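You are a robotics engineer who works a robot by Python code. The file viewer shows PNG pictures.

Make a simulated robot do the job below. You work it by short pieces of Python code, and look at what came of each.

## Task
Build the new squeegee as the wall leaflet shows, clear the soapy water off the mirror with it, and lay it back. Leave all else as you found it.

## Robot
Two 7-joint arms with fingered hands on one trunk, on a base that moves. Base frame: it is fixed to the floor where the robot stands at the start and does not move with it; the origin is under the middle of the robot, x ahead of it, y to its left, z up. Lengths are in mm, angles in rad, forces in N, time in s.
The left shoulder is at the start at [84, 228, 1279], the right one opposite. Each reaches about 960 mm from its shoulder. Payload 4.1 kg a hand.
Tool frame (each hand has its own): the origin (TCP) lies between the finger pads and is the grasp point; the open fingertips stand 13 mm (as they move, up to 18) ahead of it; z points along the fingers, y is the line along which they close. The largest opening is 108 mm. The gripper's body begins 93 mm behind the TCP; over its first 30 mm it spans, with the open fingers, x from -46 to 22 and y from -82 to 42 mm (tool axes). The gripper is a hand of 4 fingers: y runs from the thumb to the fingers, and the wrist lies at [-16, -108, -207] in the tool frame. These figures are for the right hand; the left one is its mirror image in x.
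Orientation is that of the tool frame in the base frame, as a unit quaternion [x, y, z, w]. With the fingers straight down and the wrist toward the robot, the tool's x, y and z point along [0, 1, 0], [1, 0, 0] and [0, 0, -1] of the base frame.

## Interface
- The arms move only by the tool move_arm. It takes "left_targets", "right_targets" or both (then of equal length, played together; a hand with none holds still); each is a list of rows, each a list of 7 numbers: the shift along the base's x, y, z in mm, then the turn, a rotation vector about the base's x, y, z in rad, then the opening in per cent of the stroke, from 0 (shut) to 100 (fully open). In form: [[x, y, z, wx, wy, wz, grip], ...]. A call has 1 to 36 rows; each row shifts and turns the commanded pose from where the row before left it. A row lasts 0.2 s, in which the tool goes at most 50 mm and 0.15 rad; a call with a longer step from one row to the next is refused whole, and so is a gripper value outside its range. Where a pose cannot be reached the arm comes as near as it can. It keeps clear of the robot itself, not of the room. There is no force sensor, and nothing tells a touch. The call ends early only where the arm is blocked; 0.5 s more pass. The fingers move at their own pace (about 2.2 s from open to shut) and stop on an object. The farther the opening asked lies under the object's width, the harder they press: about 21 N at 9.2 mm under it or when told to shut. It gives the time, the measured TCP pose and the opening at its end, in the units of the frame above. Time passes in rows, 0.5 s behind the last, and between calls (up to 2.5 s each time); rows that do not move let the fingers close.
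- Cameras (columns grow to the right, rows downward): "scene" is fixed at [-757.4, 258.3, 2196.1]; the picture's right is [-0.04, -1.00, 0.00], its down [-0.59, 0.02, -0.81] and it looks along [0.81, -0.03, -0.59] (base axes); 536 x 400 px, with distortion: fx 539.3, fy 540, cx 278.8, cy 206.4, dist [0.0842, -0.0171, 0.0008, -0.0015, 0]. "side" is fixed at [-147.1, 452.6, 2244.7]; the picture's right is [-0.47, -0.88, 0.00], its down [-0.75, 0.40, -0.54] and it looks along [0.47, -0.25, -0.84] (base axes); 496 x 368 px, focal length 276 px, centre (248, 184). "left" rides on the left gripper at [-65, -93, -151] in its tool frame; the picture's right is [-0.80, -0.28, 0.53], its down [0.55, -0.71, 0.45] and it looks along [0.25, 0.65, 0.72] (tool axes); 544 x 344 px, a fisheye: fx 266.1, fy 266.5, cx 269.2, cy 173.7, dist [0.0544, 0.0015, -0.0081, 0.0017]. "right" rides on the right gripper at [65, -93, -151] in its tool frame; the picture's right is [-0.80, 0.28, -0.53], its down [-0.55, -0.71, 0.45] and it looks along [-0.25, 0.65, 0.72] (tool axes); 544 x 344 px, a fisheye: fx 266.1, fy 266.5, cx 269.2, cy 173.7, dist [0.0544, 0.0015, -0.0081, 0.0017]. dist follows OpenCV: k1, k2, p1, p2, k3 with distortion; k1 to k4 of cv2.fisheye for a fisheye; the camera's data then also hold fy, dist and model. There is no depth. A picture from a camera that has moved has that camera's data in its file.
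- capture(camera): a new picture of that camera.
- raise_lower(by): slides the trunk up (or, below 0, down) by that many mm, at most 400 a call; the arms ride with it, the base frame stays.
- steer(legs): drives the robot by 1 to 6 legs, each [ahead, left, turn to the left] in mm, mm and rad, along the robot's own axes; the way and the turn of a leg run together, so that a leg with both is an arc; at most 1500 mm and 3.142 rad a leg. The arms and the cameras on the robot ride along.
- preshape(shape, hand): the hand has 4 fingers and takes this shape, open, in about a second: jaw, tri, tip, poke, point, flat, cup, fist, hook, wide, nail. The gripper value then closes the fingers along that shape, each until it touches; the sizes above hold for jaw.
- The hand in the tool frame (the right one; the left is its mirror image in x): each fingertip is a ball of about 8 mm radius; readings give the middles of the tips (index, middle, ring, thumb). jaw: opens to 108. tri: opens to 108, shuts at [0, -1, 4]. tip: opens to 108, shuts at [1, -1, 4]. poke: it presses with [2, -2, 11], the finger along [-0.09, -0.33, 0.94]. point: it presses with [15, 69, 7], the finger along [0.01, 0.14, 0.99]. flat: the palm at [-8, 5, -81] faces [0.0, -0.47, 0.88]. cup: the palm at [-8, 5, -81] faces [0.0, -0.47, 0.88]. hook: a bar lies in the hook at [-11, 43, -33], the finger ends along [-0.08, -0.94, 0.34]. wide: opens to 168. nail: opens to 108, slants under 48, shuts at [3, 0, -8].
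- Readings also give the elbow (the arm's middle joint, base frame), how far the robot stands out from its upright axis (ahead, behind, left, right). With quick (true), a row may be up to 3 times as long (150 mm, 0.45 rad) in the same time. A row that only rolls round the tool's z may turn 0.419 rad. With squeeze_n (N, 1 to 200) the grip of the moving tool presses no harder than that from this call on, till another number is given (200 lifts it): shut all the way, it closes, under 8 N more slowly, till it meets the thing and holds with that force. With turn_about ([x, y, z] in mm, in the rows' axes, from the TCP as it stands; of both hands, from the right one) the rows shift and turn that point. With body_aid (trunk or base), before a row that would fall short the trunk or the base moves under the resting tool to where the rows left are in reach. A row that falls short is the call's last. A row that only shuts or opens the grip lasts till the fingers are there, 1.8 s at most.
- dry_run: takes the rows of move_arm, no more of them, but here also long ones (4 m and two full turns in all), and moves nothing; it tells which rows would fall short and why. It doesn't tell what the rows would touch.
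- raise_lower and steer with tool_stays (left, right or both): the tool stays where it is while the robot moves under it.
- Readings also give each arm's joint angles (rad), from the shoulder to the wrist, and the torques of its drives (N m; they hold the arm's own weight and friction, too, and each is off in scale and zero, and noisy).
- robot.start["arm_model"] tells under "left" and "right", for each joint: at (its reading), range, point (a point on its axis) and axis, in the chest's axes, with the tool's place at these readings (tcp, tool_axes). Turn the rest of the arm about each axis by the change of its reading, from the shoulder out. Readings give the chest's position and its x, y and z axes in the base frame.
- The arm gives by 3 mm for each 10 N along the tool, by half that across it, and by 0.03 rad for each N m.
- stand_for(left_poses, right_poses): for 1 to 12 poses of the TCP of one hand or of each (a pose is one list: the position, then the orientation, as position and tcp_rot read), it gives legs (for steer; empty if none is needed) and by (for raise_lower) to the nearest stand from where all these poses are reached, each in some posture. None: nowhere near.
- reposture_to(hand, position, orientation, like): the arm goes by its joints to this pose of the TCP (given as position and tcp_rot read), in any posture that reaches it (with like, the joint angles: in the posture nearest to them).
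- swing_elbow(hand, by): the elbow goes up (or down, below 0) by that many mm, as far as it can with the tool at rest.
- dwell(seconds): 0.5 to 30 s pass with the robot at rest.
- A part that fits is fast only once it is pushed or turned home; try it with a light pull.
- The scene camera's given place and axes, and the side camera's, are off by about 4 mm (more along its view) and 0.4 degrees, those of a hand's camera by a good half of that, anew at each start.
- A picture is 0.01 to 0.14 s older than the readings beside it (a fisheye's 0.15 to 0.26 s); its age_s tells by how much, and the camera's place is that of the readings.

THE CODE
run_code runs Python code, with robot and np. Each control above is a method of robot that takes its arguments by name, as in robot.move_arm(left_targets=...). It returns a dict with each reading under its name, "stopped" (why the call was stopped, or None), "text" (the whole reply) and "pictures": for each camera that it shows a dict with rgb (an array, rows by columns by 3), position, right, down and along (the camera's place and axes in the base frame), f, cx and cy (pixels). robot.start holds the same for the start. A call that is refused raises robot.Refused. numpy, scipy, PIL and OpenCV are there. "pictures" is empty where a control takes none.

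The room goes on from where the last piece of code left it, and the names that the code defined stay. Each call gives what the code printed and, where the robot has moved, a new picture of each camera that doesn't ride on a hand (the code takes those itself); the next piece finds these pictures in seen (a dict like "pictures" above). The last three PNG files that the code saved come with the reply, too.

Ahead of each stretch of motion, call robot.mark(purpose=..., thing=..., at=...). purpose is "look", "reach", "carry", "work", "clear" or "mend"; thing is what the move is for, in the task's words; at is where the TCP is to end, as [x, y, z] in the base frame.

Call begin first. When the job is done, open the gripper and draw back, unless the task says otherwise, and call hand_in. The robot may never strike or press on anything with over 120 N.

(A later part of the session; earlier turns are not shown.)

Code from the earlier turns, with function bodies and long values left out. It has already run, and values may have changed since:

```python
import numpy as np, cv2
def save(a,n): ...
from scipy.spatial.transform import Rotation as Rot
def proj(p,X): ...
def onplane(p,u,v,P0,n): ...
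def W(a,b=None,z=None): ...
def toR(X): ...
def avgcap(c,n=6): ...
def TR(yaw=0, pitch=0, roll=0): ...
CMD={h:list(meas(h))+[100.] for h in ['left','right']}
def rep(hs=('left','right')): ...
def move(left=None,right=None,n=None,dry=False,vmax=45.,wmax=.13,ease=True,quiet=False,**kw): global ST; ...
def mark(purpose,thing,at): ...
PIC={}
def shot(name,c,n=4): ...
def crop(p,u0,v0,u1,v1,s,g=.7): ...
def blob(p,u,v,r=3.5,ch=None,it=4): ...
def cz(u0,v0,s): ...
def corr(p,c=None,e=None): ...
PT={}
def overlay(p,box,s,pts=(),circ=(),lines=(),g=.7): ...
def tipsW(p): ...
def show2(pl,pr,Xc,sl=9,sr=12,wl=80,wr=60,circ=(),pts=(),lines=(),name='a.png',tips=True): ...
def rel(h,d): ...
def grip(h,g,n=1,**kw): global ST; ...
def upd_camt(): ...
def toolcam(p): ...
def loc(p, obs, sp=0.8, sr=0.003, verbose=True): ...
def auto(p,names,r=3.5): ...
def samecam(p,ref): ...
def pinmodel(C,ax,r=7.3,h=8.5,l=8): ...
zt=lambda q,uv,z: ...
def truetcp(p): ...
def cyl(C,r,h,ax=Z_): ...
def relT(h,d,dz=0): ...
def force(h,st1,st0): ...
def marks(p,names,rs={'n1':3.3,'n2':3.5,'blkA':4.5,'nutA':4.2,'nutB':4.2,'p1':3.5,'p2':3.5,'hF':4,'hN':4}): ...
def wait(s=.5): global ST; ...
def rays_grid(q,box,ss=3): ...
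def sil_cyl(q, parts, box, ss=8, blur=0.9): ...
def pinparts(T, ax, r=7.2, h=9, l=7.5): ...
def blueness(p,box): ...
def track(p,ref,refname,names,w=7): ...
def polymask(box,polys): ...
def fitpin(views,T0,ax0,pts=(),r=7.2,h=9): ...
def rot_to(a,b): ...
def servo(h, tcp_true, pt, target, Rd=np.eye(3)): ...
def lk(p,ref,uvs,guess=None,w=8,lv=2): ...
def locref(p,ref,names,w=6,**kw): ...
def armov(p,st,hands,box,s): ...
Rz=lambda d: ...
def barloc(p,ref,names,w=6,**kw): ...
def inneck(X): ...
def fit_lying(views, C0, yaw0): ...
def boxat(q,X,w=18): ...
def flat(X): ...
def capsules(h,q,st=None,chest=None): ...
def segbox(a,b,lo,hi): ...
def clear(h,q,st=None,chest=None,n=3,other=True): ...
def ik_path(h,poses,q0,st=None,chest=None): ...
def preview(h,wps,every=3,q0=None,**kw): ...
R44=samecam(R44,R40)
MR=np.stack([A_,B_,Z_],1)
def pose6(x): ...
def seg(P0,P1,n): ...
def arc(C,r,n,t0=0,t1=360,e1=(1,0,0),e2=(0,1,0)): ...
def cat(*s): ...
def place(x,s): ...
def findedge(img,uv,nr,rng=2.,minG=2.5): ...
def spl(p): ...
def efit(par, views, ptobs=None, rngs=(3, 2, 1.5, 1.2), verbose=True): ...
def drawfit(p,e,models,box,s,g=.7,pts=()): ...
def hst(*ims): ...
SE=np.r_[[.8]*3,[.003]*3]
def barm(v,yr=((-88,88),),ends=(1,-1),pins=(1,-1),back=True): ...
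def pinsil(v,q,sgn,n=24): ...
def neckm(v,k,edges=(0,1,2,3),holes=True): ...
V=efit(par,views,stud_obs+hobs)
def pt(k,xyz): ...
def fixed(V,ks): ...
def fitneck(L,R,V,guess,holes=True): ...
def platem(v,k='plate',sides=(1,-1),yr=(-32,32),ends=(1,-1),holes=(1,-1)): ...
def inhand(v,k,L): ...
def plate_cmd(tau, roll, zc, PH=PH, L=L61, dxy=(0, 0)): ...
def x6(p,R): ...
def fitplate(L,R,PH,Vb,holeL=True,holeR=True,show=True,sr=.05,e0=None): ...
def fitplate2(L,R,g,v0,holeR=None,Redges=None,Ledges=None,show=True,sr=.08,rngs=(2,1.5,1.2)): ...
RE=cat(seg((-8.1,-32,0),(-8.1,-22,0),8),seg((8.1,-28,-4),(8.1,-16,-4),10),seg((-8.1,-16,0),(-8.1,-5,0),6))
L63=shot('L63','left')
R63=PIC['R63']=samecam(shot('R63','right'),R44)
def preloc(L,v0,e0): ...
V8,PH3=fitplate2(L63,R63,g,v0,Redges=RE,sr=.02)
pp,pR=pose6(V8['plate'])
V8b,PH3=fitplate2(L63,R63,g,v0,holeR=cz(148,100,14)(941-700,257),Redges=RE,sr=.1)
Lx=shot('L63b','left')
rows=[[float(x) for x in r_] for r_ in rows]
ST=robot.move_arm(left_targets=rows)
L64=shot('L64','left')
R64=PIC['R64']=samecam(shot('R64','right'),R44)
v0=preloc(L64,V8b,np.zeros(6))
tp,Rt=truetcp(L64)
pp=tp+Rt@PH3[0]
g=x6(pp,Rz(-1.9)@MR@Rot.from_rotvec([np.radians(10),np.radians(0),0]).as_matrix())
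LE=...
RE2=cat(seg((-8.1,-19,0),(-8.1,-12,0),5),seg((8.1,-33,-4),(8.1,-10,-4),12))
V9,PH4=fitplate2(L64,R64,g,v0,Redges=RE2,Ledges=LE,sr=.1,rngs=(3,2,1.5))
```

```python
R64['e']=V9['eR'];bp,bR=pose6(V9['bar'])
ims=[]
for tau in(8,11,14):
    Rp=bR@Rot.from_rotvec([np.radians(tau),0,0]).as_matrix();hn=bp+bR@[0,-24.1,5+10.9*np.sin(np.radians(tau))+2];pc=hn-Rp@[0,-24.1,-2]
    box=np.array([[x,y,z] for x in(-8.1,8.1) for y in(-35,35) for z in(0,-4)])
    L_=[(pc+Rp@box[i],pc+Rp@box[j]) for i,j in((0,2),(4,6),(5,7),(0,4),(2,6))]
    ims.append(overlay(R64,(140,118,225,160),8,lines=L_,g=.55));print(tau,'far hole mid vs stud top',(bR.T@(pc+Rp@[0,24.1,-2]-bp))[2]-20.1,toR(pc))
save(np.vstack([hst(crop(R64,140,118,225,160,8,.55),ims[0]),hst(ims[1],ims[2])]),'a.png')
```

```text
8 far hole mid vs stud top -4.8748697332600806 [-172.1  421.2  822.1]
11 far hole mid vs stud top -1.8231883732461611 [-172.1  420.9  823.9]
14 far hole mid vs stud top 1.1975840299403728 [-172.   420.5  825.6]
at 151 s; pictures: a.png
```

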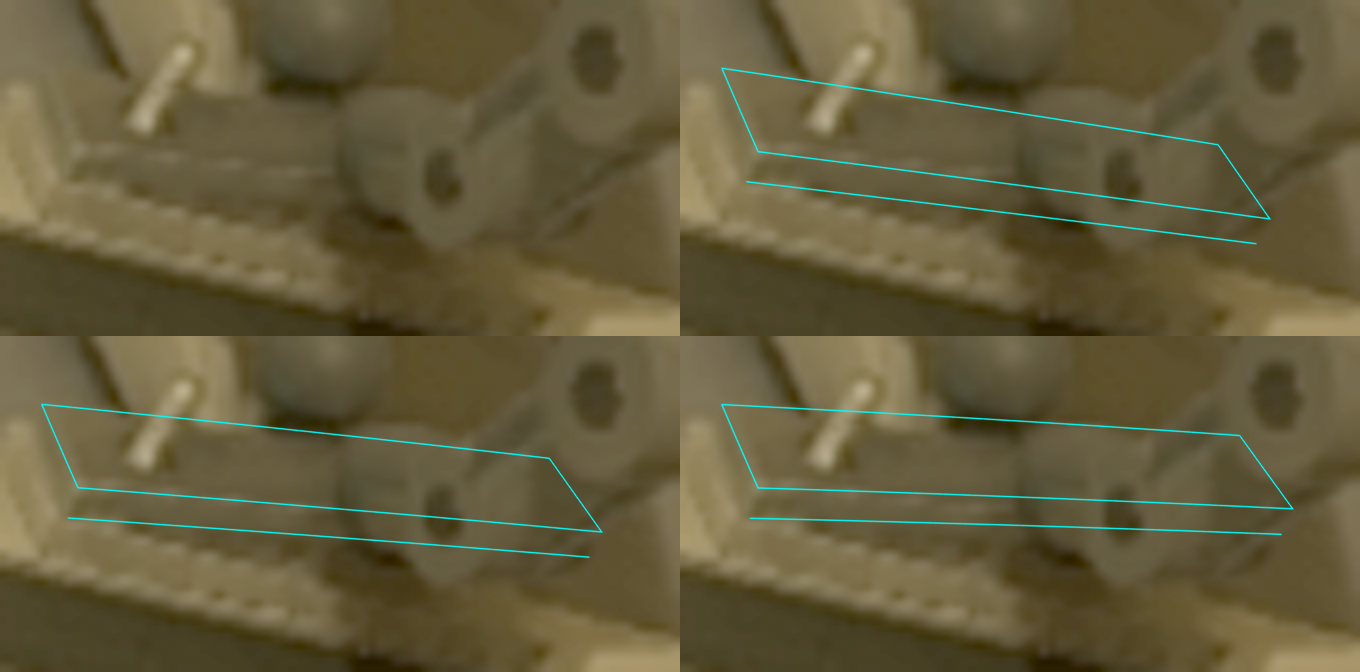

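```python
move(left=[(rel('left',[0,0,-2.5]),)],n=1,quiet=True)
mark('clear','metal plate on the studs',rel('left',[0,0,30]))
grip('left',20)
move(left=[(rel('left',[0,-3,20]),),(W(-205,395,858),TR(-70,0,8))],vmax=20)
wait(.5)
L65=shot('L65','left');R65=PIC['R65']=samecam(shot('R65','right'),R44)
save(hst(crop(L65,220,100,420,310,3.6),crop(R65,140,85,250,185,7)),'a.png')
```

```text
left pos [-172.5  423.   818.9] err [-0.4 -0.   0. ] rot err mrad [1.9 2.5 3.1] gap 23.1 elbow [-532.1  318.4 1242.5] q [1.559, 0.335, -2.182, 1.456, 0.347, 0.113, 1.143]
   tips [[-1.6, 18.5, -8.1], [8.9, -4.5, -51.9], [27.0, -7.6, -59.6], [0.7, -19.1, -9.2]] tq [23.73, 6.41, 7.16, -2.38, 0.14, 0.4, 0.09]
rows 6 clock 155.0
left pos [-206.8  396.2  858. ] err [-1.8  1.2  0. ] rot err mrad [2.6 2.4 3.7] gap 23.1 elbow [-572.8  317.6 1272.5] q [1.59, 0.463, -2.114, 1.827, 0.265, -0.447, 1.415]
   tips [[-1.6, 18.5, -8.1], [9.2, -3.8, -50.1], [27.0, -7.6, -59.6], [0.7, -19.1, -9.2]] tq [22.47, 5.51, 7.86, -1.09, -0.36, 0.02, 0.06]
at 156 s; pictures: scene, side, a.png
```

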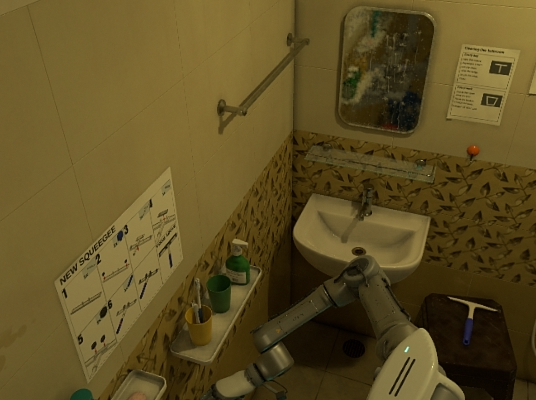

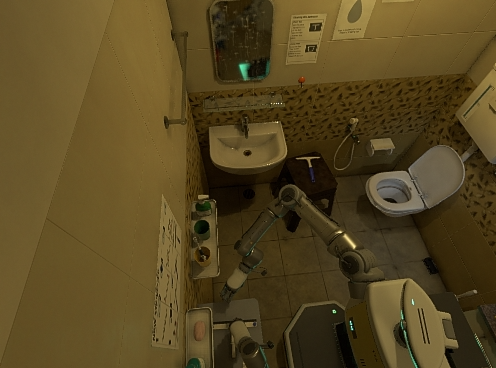

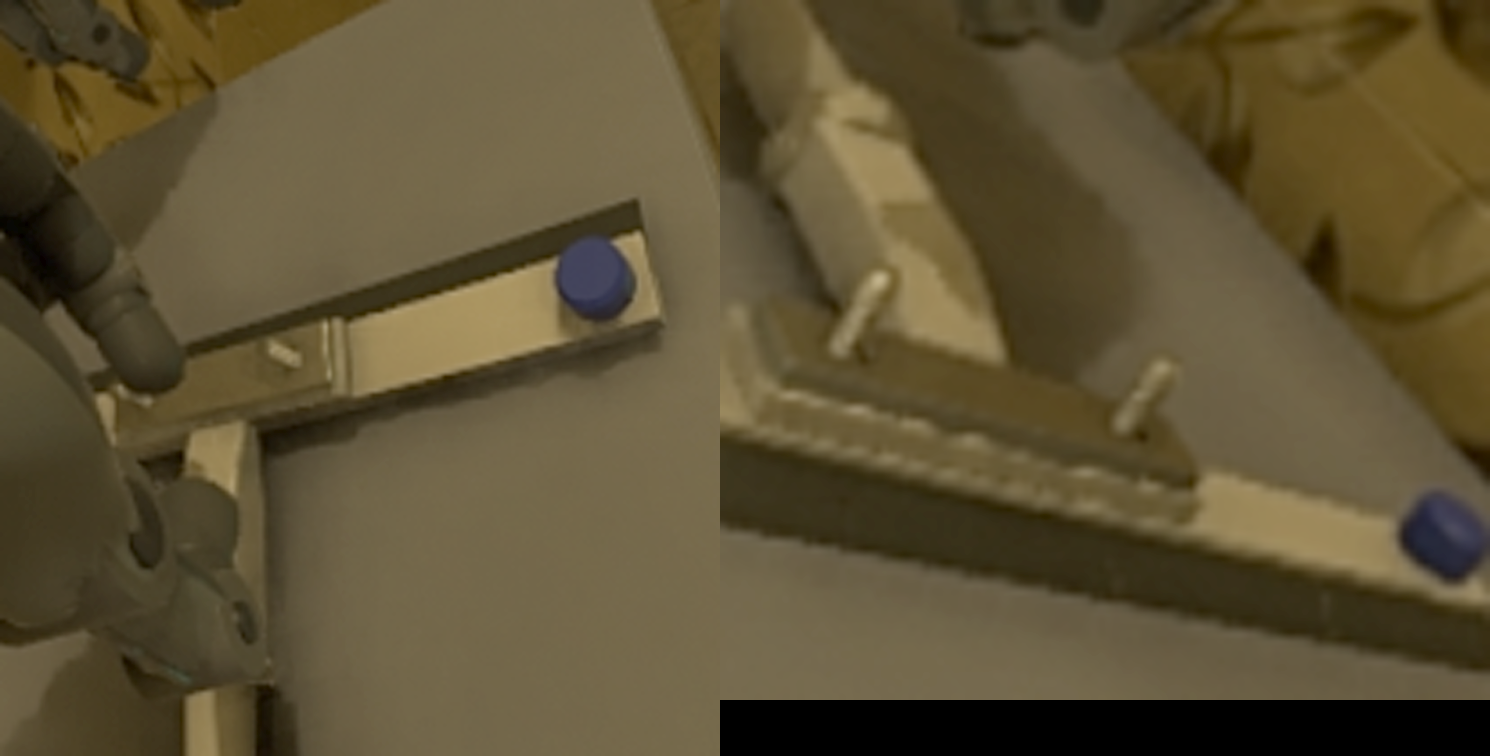

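```python
c=[]
for k,p in PIC.items():
    if 'hand' not in p: continue
    q=corr(p);uv=proj(q,PT['nutA']);d=np.linalg.norm(q['position']-PT['nutA'])
    if 20<uv[0]<524 and 15<uv[1]<330 and (PT['nutA']-q['position'])@q['along']>0: c.append((round(d),k,uv.round().astype(int).tolist(),round(float(np.degrees(np.arcsin((q['position'][2]-818)/d))))))
c.sort();print(c[:40])
ims=[]
for d,k,uv,el in c[:40]:
    if uv[0]>262 or uv[1]<100 and len(ims)<12:
        u0=int(np.clip(uv[0]-35,0,544-70));v0=int(np.clip(uv[1]-30,0,344-60));im=crop(PIC[k],u0,v0,u0+70,v0+60,5,.5).copy();cv2.putText(im,k,(5,20),0,.7,(255,255,255),1);ims.append(im)
ims=ims[:12];ims+=[ims[0]*0]*(12-len(ims))
save(np.vstack([np.hstack(ims[i:i+4]) for i in(0,4,8)]),'a.png')
Sx=avgcap('scene',16);save(crop(Sx,50,160,190,390,6,.8),'b.png')
```

```text
[(182, 'L42', [399, 251], 52), (183, 'L41', [399, 250], 52), (183, 'L5', [369, 167], 59), (183, 'L6', [369, 167], 59), (188, 'L17', [423, 131], 53), (188, 'L18', [423, 132], 53), (189, 'L19', [424, 131], 53), (191, 'L16', [424, 135], 54), (199, 'L40', [385, 262], 56), (201, 'L4', [377, 179], 62), (201, 'L43', [383, 267], 57), (201, 'L7', [377, 180], 62), (202, 'L8', [377, 181], 62), (203, 'L20', [427, 148], 57), (204, 'L15', [426, 145], 56), (216, 'L3', [379, 189], 64), (225, 'L11', [332, 84], 40), (225, 'L13', [334, 84], 40), (227, 'L10', [333, 85], 40), (227, 'L12', [332, 84], 40), (229, 'L14', [336, 87], 41), (242, 'L9', [341, 104], 44), (292, 'L60', [141, 217], 27), (300, 'L59', [152, 222], 30), (301, 'L61', [155, 224], 31), (302, 'L2', [383, 219], 70), (450, 'R10', [116, 49], 13), (450, 'R11', [116, 49], 13), (450, 'R12', [116, 49], 13), (450, 'R13', [116, 49], 13), (450, 'R14', [116, 49], 13), (450, 'R15', [116, 49], 13), (450, 'R16', [116, 49], 13), (450, 'R17',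 [116, 49], 13), (450, 'R18', [116, 49], 13), (450, 'R19', [116, 49], 13), (450, 'R20', [116, 49], 13), (450, 'R21', [115, 48], 13), (450, 'R24', [115, 48], 13), (450, 'R3', [115, 48], 13)]
at 156 s; pictures: a.png, b.png
```

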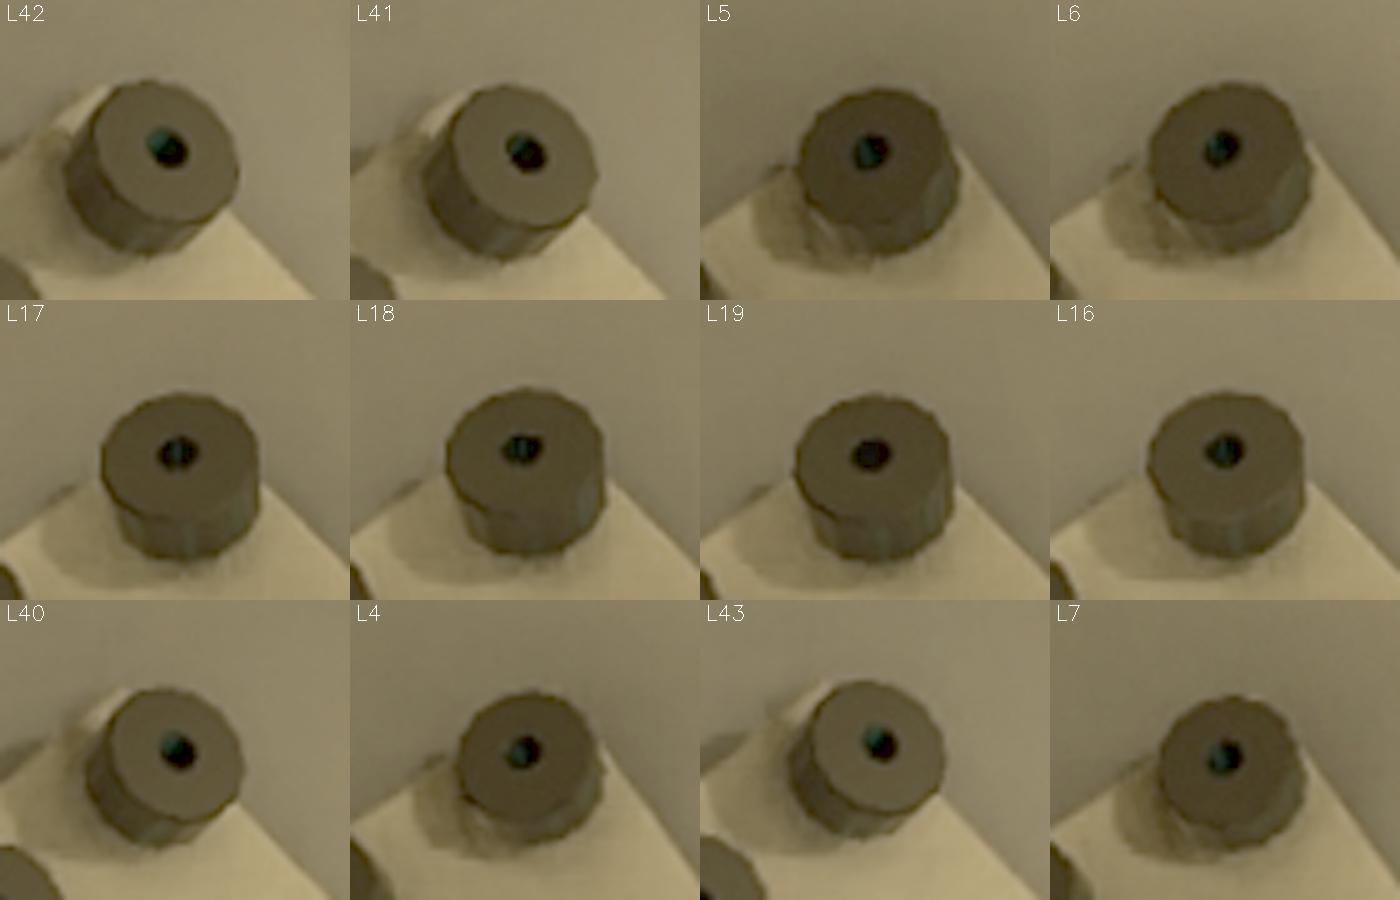

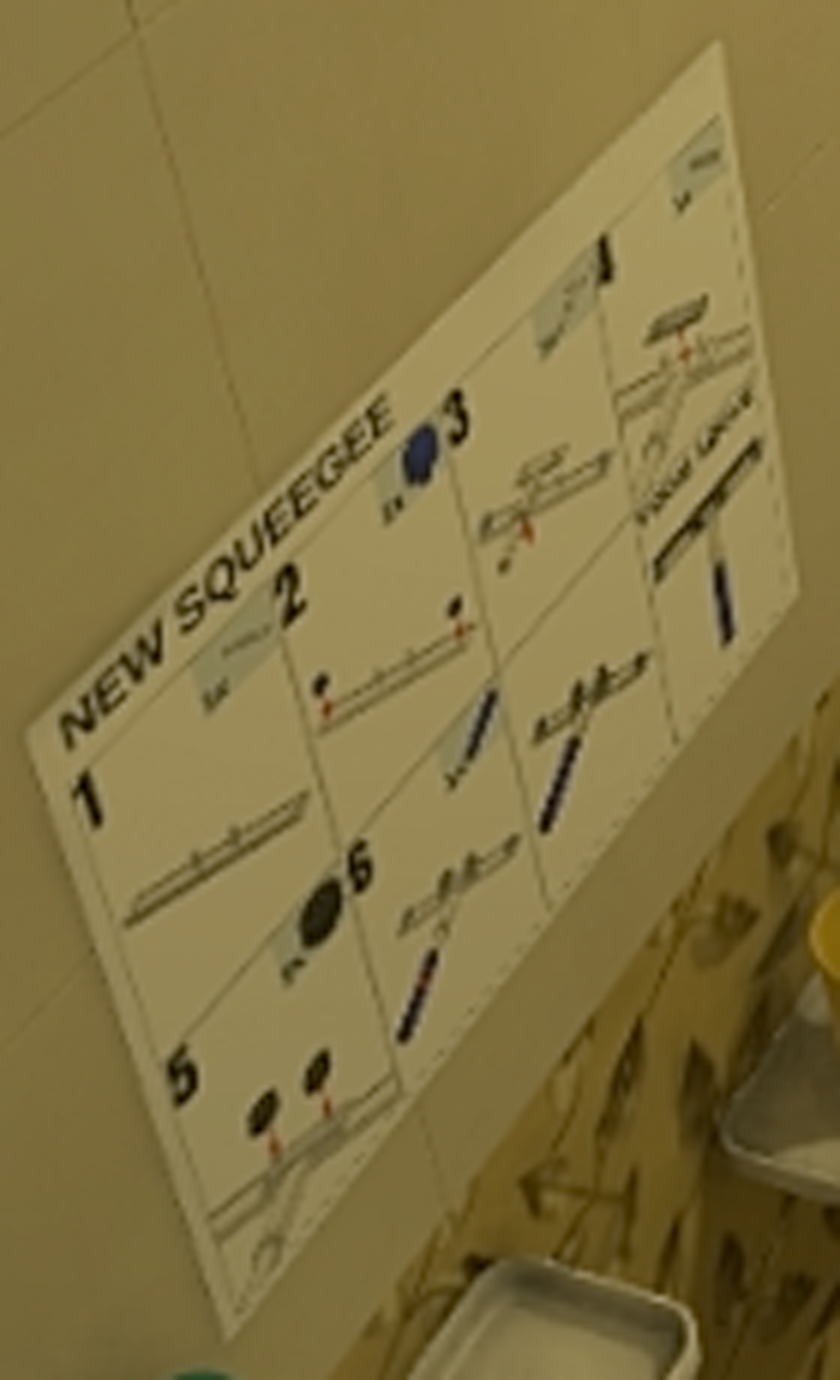

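```python
def nutm(v,k,q,top=True,hole=True,bottom=True,span=(0,360)):
    p,R=pose6(v[k]);d=R.T@(q['position']-p);th=np.degrees(np.arctan2(d[1],d[0]))
    S=[arc((0,0,0),v['rn'],20,th+95,th+265)]
    if top: S+=[arc((0,0,0),v['rn'],12,th-70,th+70)]
    if hole: S+=[arc((0,0,0),v['rnh'],10)]
    if bottom: S+=[arc((0,0,-v['hn']),v['rn'],16,th-70,th+70)]
    return place(v[k],cat(*S))
names=['L42','L5','L17','L40','L4','L11','L9']
par=dict(nA=(np.r_[toR(PT['nutA']),0,0,0],np.r_[1,1,1,.01,.01,1e-4]),rn=(10.,1),rnh=(2.3,.5),hn=(11.,2))
for k in names: par['e'+k]=(PIC[k].get('e',np.zeros(6)),SE*.5)
views=[(PIC[k],'e'+k,(lambda k:lambda v:nutm(v,'nA',corr(PIC[k]),top=k in('L42','L40')))(k)) for k in names]
VN=efit(par,views,verbose=False);print(VN['nA'],VN['rn'],VN['rnh'],VN['hn'])
ims=[]
for (p,en,m) in views:
    uv=proj(corr(p),PT['nutA']).astype(int);ims.append(drawfit(p,VN[en],[m(VN)[0]],(uv[0]-28,uv[1]-22,uv[0]+28,uv[1]+30),6,g=.5))
ims.append(cv2.resize(crop(PIC['R10'],96,28,136,65,8,.5),(336,312)))
save(np.vstack([np.hstack(ims[:4]),np.hstack(ims[4:])]),'a.png')
save(hst(crop(PIC['L40'],290,215,440,344,5,.6),crop(PIC['R53'],70,5,150,75,9,.5)),'b.png')
```

```text
[-403.4  398.8  818.7   -0.     0.     0. ] 10.436033235417593 2.8667616616093214 10.41512206342366
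at 156 s; pictures: a.png, b.png
```

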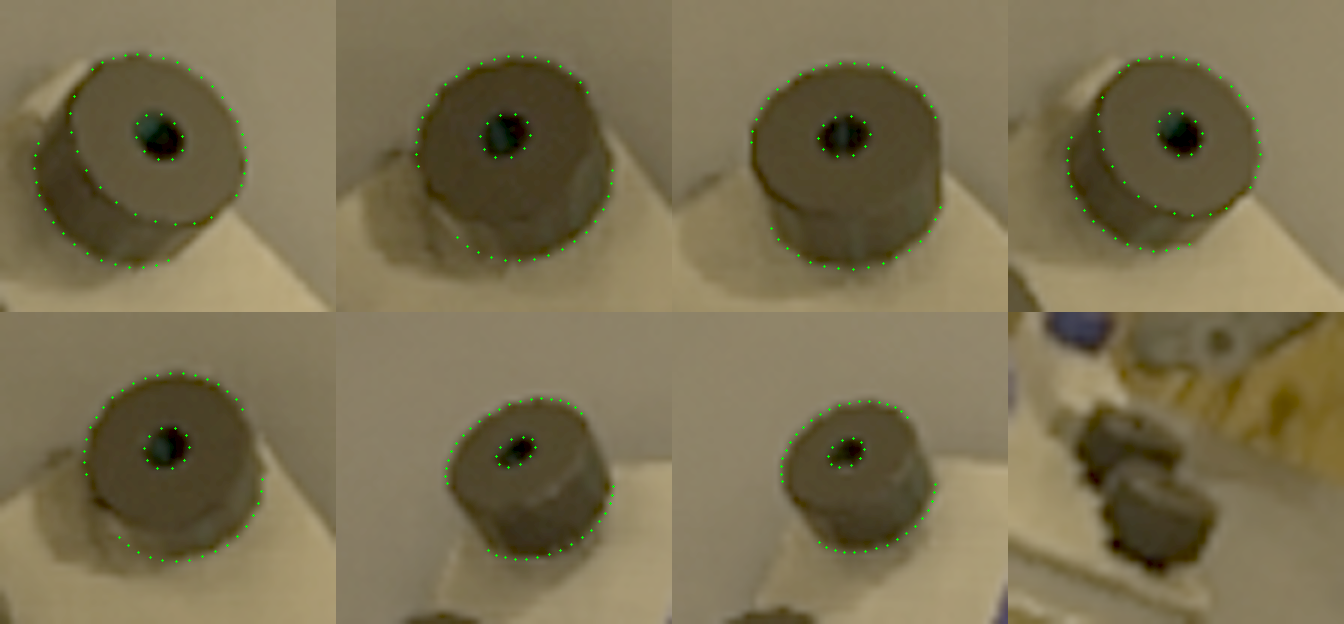

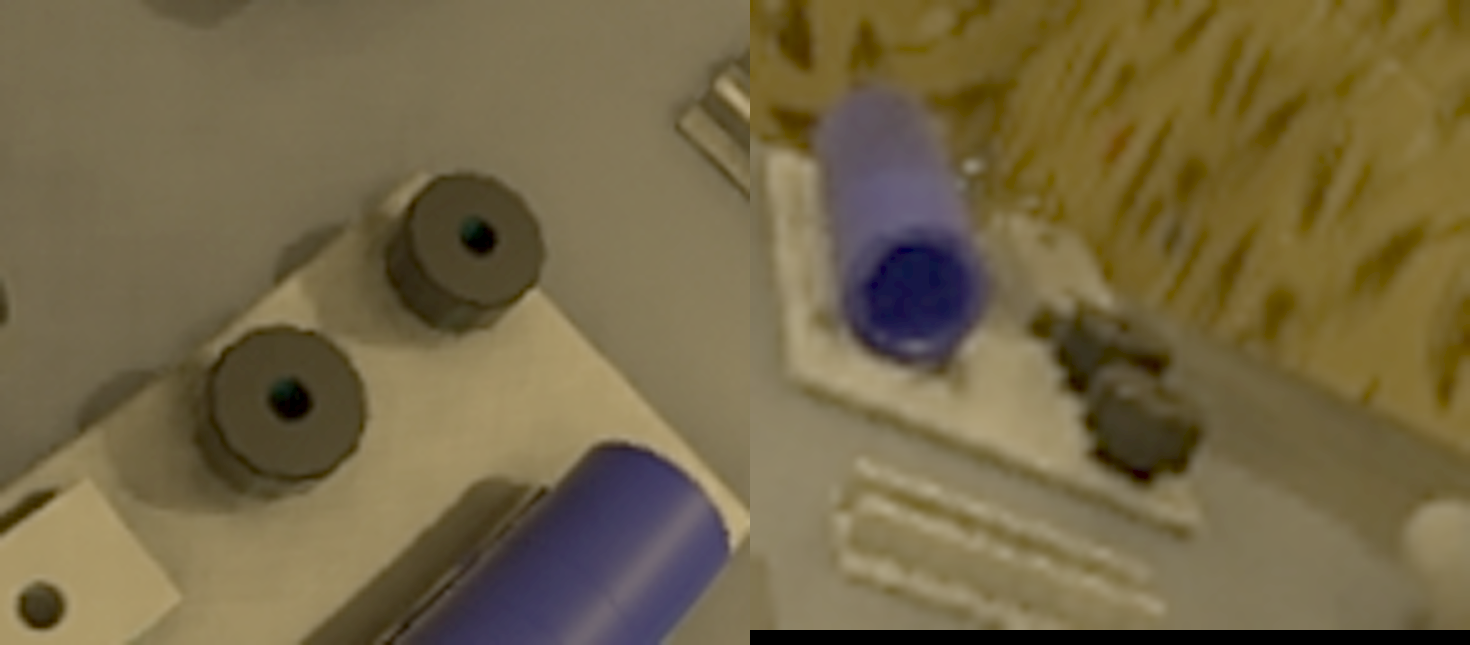

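```python
o=preview('left',[(W(-403.4,398.8,860),TR(12)),(W(-403.4,398.8,818.5),TR(12)),(W(-403.4,398.8,850),TR(12)),(W(-173.3,398,850),TR(45)),(W(-173.3,398,840),TR(45))],every=5)
q0=o[-1][0]
for b_ in(398,446):
    print('stud',b_)
    for ys in (np.arange(45,80,10),np.arange(45,-110,-15)):
        oo=ik_path('left',[(W(-173.3,b_,838),TR(y)) for y in ys],q0)
        for y,(q,e) in zip(ys,oo): print(y,np.round(q,2).tolist(),'%.3f'%e,clear('left',q)[:2])
r=move(left=[(W(-173.3,398,850),TR(0)),(W(-173.3,398,840),TR(60))],dry=True)
cR=capsules('right',ST['right_joint angles']);print({k:(toR(v[0]).round(),toR(v[1]).round(),v[2]) for k,v in cR.items()})
```

```text
0 [1.58, 0.48, -2.11, 1.84, 0.27, -0.48, 1.44] err 0.000 [-578.  322. 1269.] [(87, 'flange', 'soapshelf'), (92, 'palm', 'soapshelf'), (99, 'wrist', 'soapshelf')]
5 [1.45, 0.63, -2.02, 2.04, 0.28, -0.95, 1.78] err 0.000 [-648.  305. 1240.] [(90, 'palm', 'soapshelf'), (103, 'flange', 'soapshelf'), (113, 'palm', 'table')]
10 [1.35, 0.74, -1.94, 2.15, 0.42, -1.33, 2.15] err 0.000 [-694.  285. 1220.] [(90, 'palm', 'soapshelf'), (111, 'flange', 'soapshelf'), (113, 'palm', 'table')]
15 [1.32, 0.44, -1.79, 1.98, 0.7, -1.63, 2.43] err 0.000 [-591.  309. 1177.] [(100, 'palm', 'soapshelf'), (103, 'palm', 'table'), (114, 'flange', 'soapshelf')]
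19 [1.33, 0.03, -1.65, 1.51, 0.93, -1.8, 2.6] err 0.001 [-438.  290. 1141.] [(93, 'palm', 'table'), (96, 'cam', 'cupshelf'), (110, 'palm', 'soapshelf')]
stud 398
45 [1.32, 0.03, -1.66, 1.51, 0.93, -1.8, 2.59] 0.000 [(91, 'palm', 'table'), (95, 'cam', 'cupshelf')]
55 [1.31, -0.01, -1.61, 1.42, 0.99, -1.87, 2.69] 0.000 [(81, 'cam', 'cupshelf'), (91, 'palm', 'table')]
65 [1.29, -0.06, -1.56, 1.33, 1.04, -1.93, 2.79] 0.000 [(72, 'cam', 'cupshelf'), (87, 'cam', 'soapshelf')]
75 [1.28, -0.1, -1.51, 1.23, 1.09, -1.97, 2.89] 0.000 [(70, 'cam', 'cupshelf'), (72, 'cam', 'soapshelf')]
45 [1.32, 0.03, -1.66, 1.51, 0.93, -1.8, 2.59] 0.000 [(91, 'palm', 'table'), (95, 'cam', 'cupshelf')]
30 [1.35, 0.09, -1.73, 1.62, 0.83, -1.68, 2.45] 0.001 [(91, 'palm', 'table'), (110, 'palm', 'soapshelf')]
15 [1.38, 0.16, -1.79, 1.71, 0.73, -1.53, 2.3] 0.001 [(91, 'palm', 'table'), (108, 'palm', 'soapshelf')]
0 [1.41, 0.22, -1.85, 1.77, 0.63, -1.36, 2.14] 0.001 [(91, 'palm', 'table'), (106, 'palm', 'soapshelf')]
-15 [1.43, 0.29, -1.9, 1.8, 0.53, -1.16, 1.98] 0.001 [(91, 'palm', 'table'), (104, 'palm', 'soapshelf')]
-30 [1.45, 0.34, -1.94, 1.8, 0.46, -0.94, 1.81] 0.001 [(91, 'palm', 'table'), (102, 'palm', 'soapshelf')]
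-45 [1.48, 0.38, -1.99, 1.77, 0.42, -0.71, 1.64] 0.001 [(91, 'palm', 'table'), (96, 'flange', 'soapshelf')]
-60 [1.52, 0.39, -2.05, 1.72, 0.41, -0.45, 1.47] 0.000 [(81, 'wrist', 'soapshelf'), (82, 'flange', 'soapshelf')]
-75 [1.58, 0.37, -2.13, 1.64, 0.43, -0.17, 1.31] 0.000 [(54, 'wrist', 'soapshelf'), (62, 'flange', 'soapshelf')]
-90 [1.65, 0.32, -2.24, 1.54, 0.43, 0.11, 1.18] 0.001 [(26, 'wrist', 'soapshelf'), (38, 'flange', 'soapshelf')]
-105 [1.69, 0.25, -2.34, 1.4, 0.39, 0.39, 1.09] 0.001 [(0, 'wrist', 'soapshelf'), (10, 'flange', 'soapshelf')]
stud 446
45 [1.35, 0.01, -1.66, 1.35, 0.93, -1.71, 2.48] 0.000 [(68, 'cam', 'cupshelf'), (73, 'flange', 'soapshelf')]
55 [1.34, -0.04, -1.62, 1.25, 0.99, -1.77, 2.57] 0.000 [(62, 'cam', 'cupshelf'), (66, 'wrist', 'soapshelf')]
65 [1.33, -0.09, -1.57, 1.13, 1.04, -1.83, 2.65] 0.000 [(56, 'wrist', 'soapshelf'), (59, 'flange', 'soapshelf')]
75 [1.32, -0.15, -1.53, 1.0, 1.09, -1.87, 2.73] 0.000 [(45, 'wrist', 'soapshelf'), (50, 'flange', 'soapshelf')]
45 [1.35, 0.01, -1.66, 1.35, 0.93, -1.71, 2.48] 0.000 [(68, 'cam', 'cupshelf'), (73, 'flange', 'soapshelf')]
30 [1.37, 0.09, -1.72, 1.47, 0.84, -1.58, 2.34] 0.001 [(78, 'flange', 'soapshelf'), (78, 'palm', 'soapshelf')]
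15 [1.39, 0.16, -1.78, 1.57, 0.75, -1.44, 2.19] 0.001 [(78, 'palm', 'soapshelf'), (79, 'flange', 'soapshelf')]
0 [1.41, 0.23, -1.83, 1.63, 0.66, -1.26, 2.04] 0.001 [(76, 'palm', 'soapshelf'), (77, 'flange', 'soapshelf')]
-15 [1.42, 0.29, -1.87, 1.66, 0.58, -1.07, 1.88] 0.001 [(72, 'flange', 'soapshelf'), (74, 'palm', 'soapshelf')]
-30 [1.44, 0.34, -1.91, 1.67, 0.53, -0.85, 1.7] 0.001 [(65, 'flange', 'soapshelf'), (70, 'palm', 'soapshelf')]
-45 [1.47, 0.37, -1.96, 1.64, 0.53, -0.61, 1.51] 0.000 [(53, 'flange', 'soapshelf'), (56, 'wrist', 'soapshelf')]
-60 [1.53, 0.37, -2.05, 1.58, 0.57, -0.34, 1.32] 0.000 [(31, 'wrist', 'soapshelf'), (37, 'flange', 'soapshelf')]
-75 [1.62, 0.32, -2.19, 1.5, 0.64, -0.04, 1.16] 0.000 [(4, 'wrist', 'soapshelf'), (15, 'flange', 'soapshelf')]
-90 [1.69, 0.23, -2.35, 1.37, 0.65, 0.28, 1.06] 0.000 [(-24, 'wrist', 'soapshelf'), (-10, 'flange', 'soapshelf')]
-105 [1.71, 0.15, -2.48, 1.21, 0.59, 0.57, 1.0] 0.001 [(-42, 'wrist', 'soapshelf'), (-36, 'flange', 'soapshelf')]
20 rows; every row is in reach
left fingertips at the last pose, as now bent (base frame): [[-19.0, 450.0, 848.0], [-13.0, 425.0, 891.0], [-25.0, 411.0, 900.0], [3.0, 419.0, 849.0]]
{'upper': (array([  45.,  -19., 1234.]), array([ 277.,  102., 1169.]), 62), 'elbow': (array([ 281.,   71., 1124.]), array([ 274.,  133., 1215.]), 60), 'fore1': (array([ 277.,  102., 1169.]), array([ 248.,  189., 1108.]), 50), 'fore2': (array([ 257.,  207., 1123.]), array([ 133.,  352., 1004.]), 40), 'wrist': (array([ 97., 283., 949.]), array([ 135.,  356., 1007.]), 42), 'flange': (array([103., 294., 958.]), array([ 35., 362., 919.]), 36), 'cam': (array([ 16., 266., 917.]), array([ 25., 264., 923.]), 18), 'palm': (array([ 24., 367., 920.]), array([-16., 407., 912.]), 32)}
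at 156 s; pictures: scene, side
```

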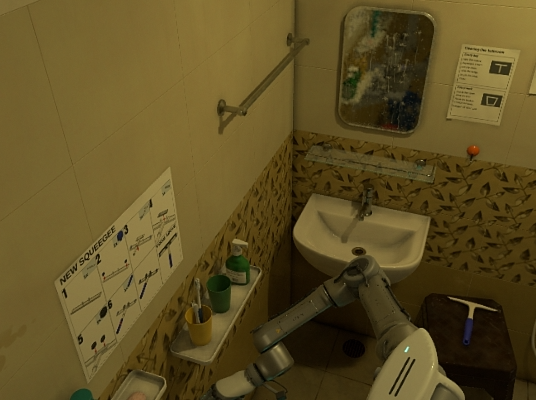

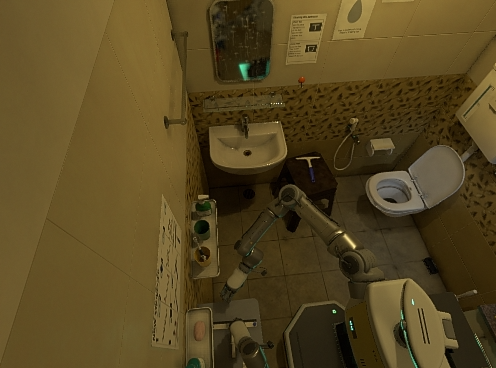

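```python
mark('reach','first black nut',W(-403.4,398.8,818.5))
move(left=[(W(-403.4,398.8,860),TR(12))],vmax=40)
ST=robot.preshape(shape='tri',hand='left');CMD['left'][2]=100
move(left=[(W(-403.4,398.8,840),TR(12),30)],n=7)
wait(.6)
L66=shot('L66','left');R66=PIC['R66']=samecam(shot('R66','right'),R44)
print(ST['left_fingertips'],ST['left_finger_gap'])
save(hst(crop(L66,200,130,400,344,4,.6),crop(R66,70,0,160,80,8,.6)),'a.png')
```

```text
rows 13 clock 158.6
left pos [-404.6  396.3  860.8] err [-1.2 -2.5  0.8] rot err mrad [1.9 0.6 3.3] gap 23.1 elbow [-704.6  278.4 1216.5] q [1.349, 0.768, -1.922, 2.192, 0.473, -1.405, 2.244]
   tips [[-1.6, 18.5, -8.1], [9.2, -3.8, -50.1], [27.0, -7.6, -59.6], [0.7, -19.1, -9.2]] tq [19.52, 5.67, 7.63, 1.67, -1.05, -0.27, 0.07]
rows 7 clock 161.4
left pos [-405.2  397.7  839.7] err [-1.8 -1.1 -0.3] rot err mrad [ 3.2  3.1 -0.7] gap 34.4 elbow [-701.   280.5 1205.9] q [1.316, 0.745, -1.944, 2.147, 0.435, -1.386, 2.255]
   tips [[-8.4, 23.4, 3.7], [10.1, 24.3, 3.6], [27.0, -7.6, -59.6], [2.0, -25.7, 2.8]] tq [19.87, 5.09, 7.37, 1.96, -1.09, -0.37, 0.08]
[[-8.8, 22.5, 3.6], [8.9, 23.8, 4.6], [27.0, -7.6, -59.6], [1.8, -23.9, 2.4]] 32.6
at 162 s; pictures: scene, side, a.png
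```

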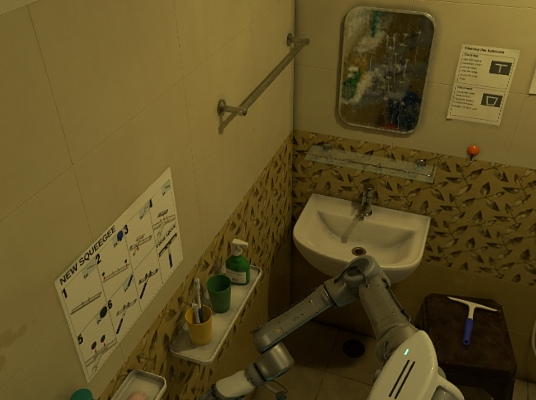

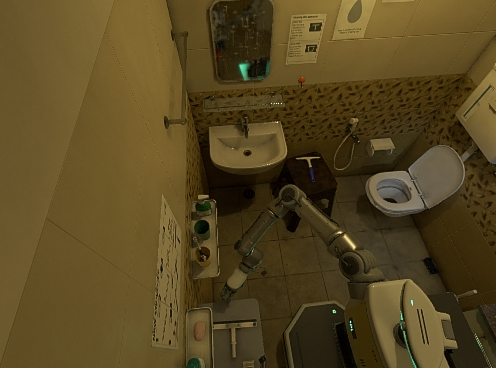

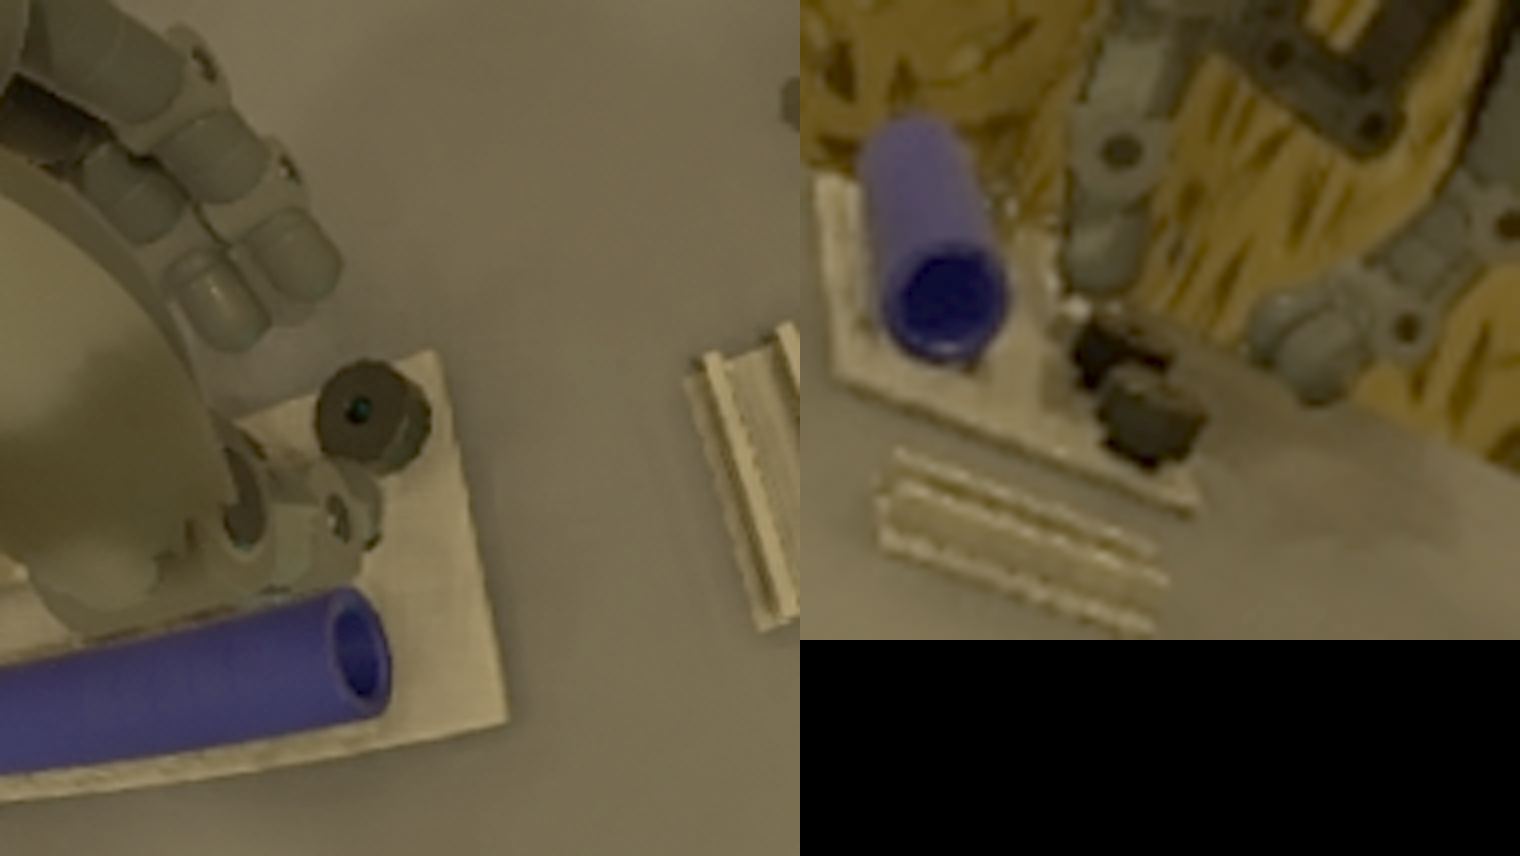

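```python
V.update({k:VN[k] for k in('rn','rnh','hn')});ND=['rn','rnh','hn']
par=dict(nA=(VN['nA'],np.r_[.3,.3,.2,1e-4,1e-4,1e-4]),eL=(np.zeros(6),SE*1.5),**fixed(V,ND))
v=efit(par,[(L66,'eL',lambda v:nutm(v,'nA',corr(L66),top=False))],ptobs=[(L66,'eL',pt('nA',(0,0,0)),blob(L66,*cz(200,130,4)(360,410),r=4),.3)],rngs=(4,2,1.5),verbose=False)
L66['e']=v['eL'];tp,Rt=truetcp(L66);nA=pose6(v['nA'])[0];print(toR(v['eL'][:3]),'tcp',toR(tp),'nut in tool',Rt.T@(nA-tp))
d=nA-(tp+Rt@[.4,.5,-1.0]);print(toR(d))
save(drawfit(L66,v['eL'],[nutm(v,'nA',corr(L66))[0]],(250,190,330,270),8),'b.png')
move(left=[(CMD['left'][0]+d*[1,1,.3],),(CMD['left'][0]+d,)],vmax=8)
wait(.4)
L67=shot('L67','left');R67=PIC['R67']=samecam(shot('R67','right'),R44)
save(hst(crop(L67,220,170,320,270,8,.6),crop(R67,80,10,160,80,8,.6)),'a.png')
```

```text
[ 0.8  0.7 -0.1] tcp [-404.1  397.9  840.5] nut in tool [-0.9  0.7 21.8]
[  1.1   0.5 -22.8]
rows 3 clock 162.8
left pos [-404.4  399.6  817.3] err [-2.1  0.3  0.1] rot err mrad [ 1.3  2.5 -0.7] gap 32.6 elbow [-694.   276.1 1187. ] q [1.274, 0.723, -1.951, 2.096, 0.401, -1.368, 2.255]
   tips [[-8.8, 22.5, 3.6], [8.9, 23.8, 4.6], [27.0, -7.6, -59.6], [1.8, -23.9, 2.4]] tq [20.12, 5.73, 7.3, 2.06, -1.15, -0.4, 0.11]
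Traceback (most recent call last):
  File "code116", line 8, in <module>
    wait(.4)
    ~~~~^^^^
  File "code37", line 4, in wait
    ST=robot.dwell(seconds=s)
Refused: 0.4 is not a number from 0.5 to 30
at 163 s; pictures: scene, side, b.png
```

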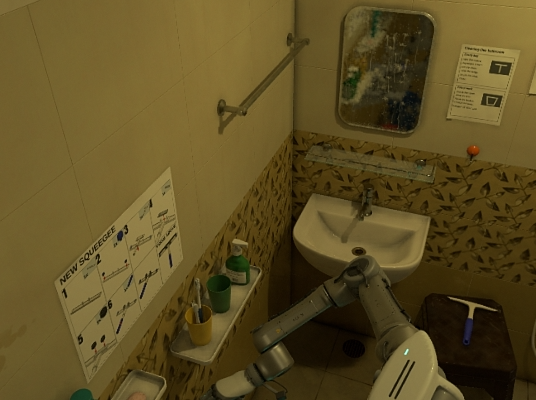

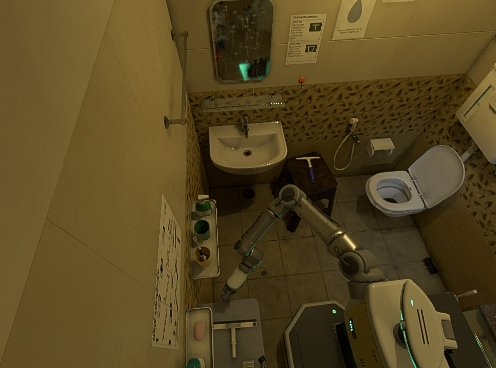

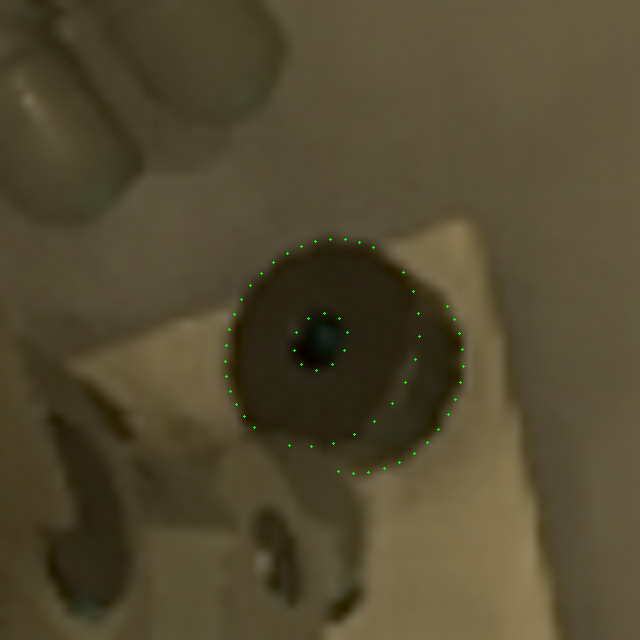

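```python
wait(.5)
L67=shot('L67','left');R67=PIC['R67']=samecam(shot('R67','right'),R44)
tc=toolcam(L67);uv=blob(L67,*proj(tc,[.4,.5,-1]),r=4.5);print(uv,onplane(tc,*uv,[0,0,-1],[0,0,1]))
save(hst(crop(L67,220,170,320,270,8,.6),crop(R67,80,10,160,80,8,.6)),'a.png')
```

```text
(273.72962483829235, 225.8221216041397) [ 0.1 -1.  -1. ]
at 163 s; pictures: scene, side, a.png
```

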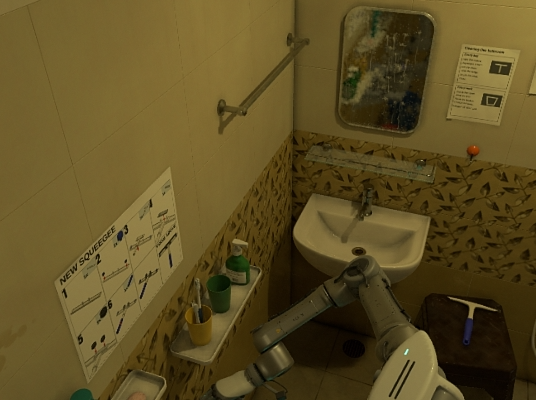

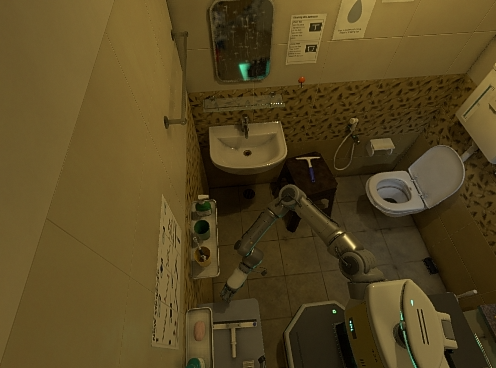

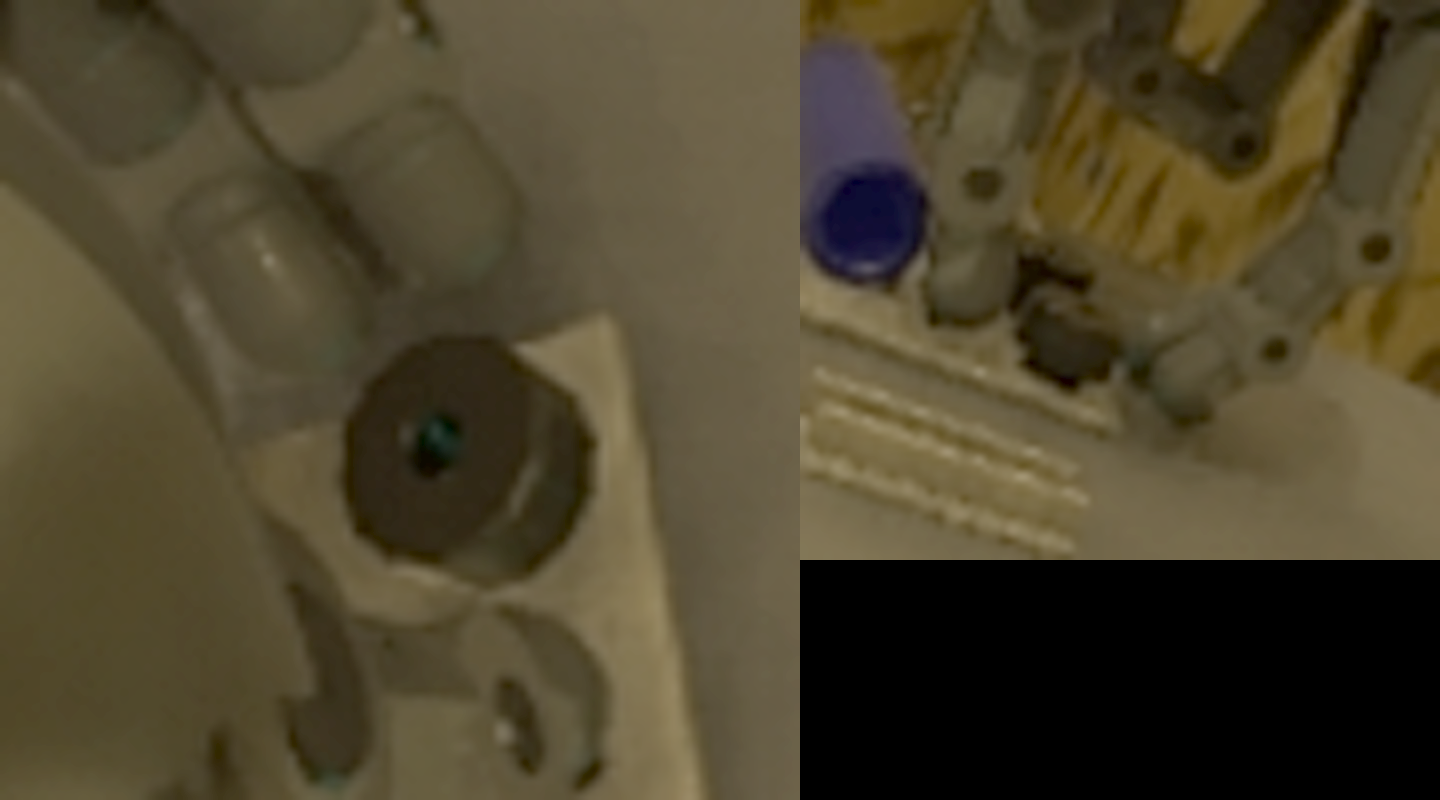

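```python
d=CMD['left'][1]@np.array([0,-1.4,0])
ST=robot.move_arm(left_targets=[[*map(float,d),0,0,0,26.],[0,0,0,0,0,0,0.]],squeeze_n=6);CMD['left'][0]=CMD['left'][0]+d;CMD['left'][2]=0;rep(['left'])
wait(.8);print(ST['left_fingertips'],ST['left_finger_gap'])
L68=shot('L68','left')
mark('carry','first black nut onto the near stud',W(-173,398,842))
move(left=[(rel('left',[0,0,24]),)],n=4)
wait(.5)
L69=shot('L69','left');R69=PIC['R69']=samecam(shot('R69','right'),R44)
save(hst(crop(L68,235,185,315,265,6,.6),crop(L69,235,185,315,265,6,.6),crop(R69,95,10,155,70,8,.6)),'a.png')
```

```text
left pos [-403.3  398.4  817.6] err [-1.4  0.5  0.4] rot err mrad [ 3.2  3.1 -0.7] gap 17.2 elbow [-692.7  278.2 1188.8] q [1.288, 0.719, -1.963, 2.101, 0.405, -1.368, 2.269]
   tips [[-9.2, 16.2, 3.6], [9.6, 13.0, 4.5], [27.6, -8.0, -63.8], [0.6, -16.7, 3.5]] tq [19.9, 5.21, 7.17, 2.02, -1.1, -0.41, 0.09]
[[-9.8, 15.3, 3.9], [9.9, 12.1, 4.5], [27.3, -4.9, -68.6], [0.6, -16.7, 3.5]] 16.2
rows 4 clock 167.3
left pos [-402.9  397.2  841.6] err [-0.9 -0.6  0.4] rot err mrad [ 3.2  3.1 -0.7] gap 17.4 elbow [-699.9  279.5 1203.7] q [1.318, 0.744, -1.937, 2.15, 0.442, -1.391, 2.251]
   tips [[-9.0, 15.0, 4.2], [9.9, 12.1, 4.5], [27.2, -4.2, -69.7], [0.6, -16.7, 3.5]] tq [20.35, 4.79, 7.76, 2.23, -1.06, -0.44, 0.13]
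at 168 s; pictures: scene, side, a.png
```

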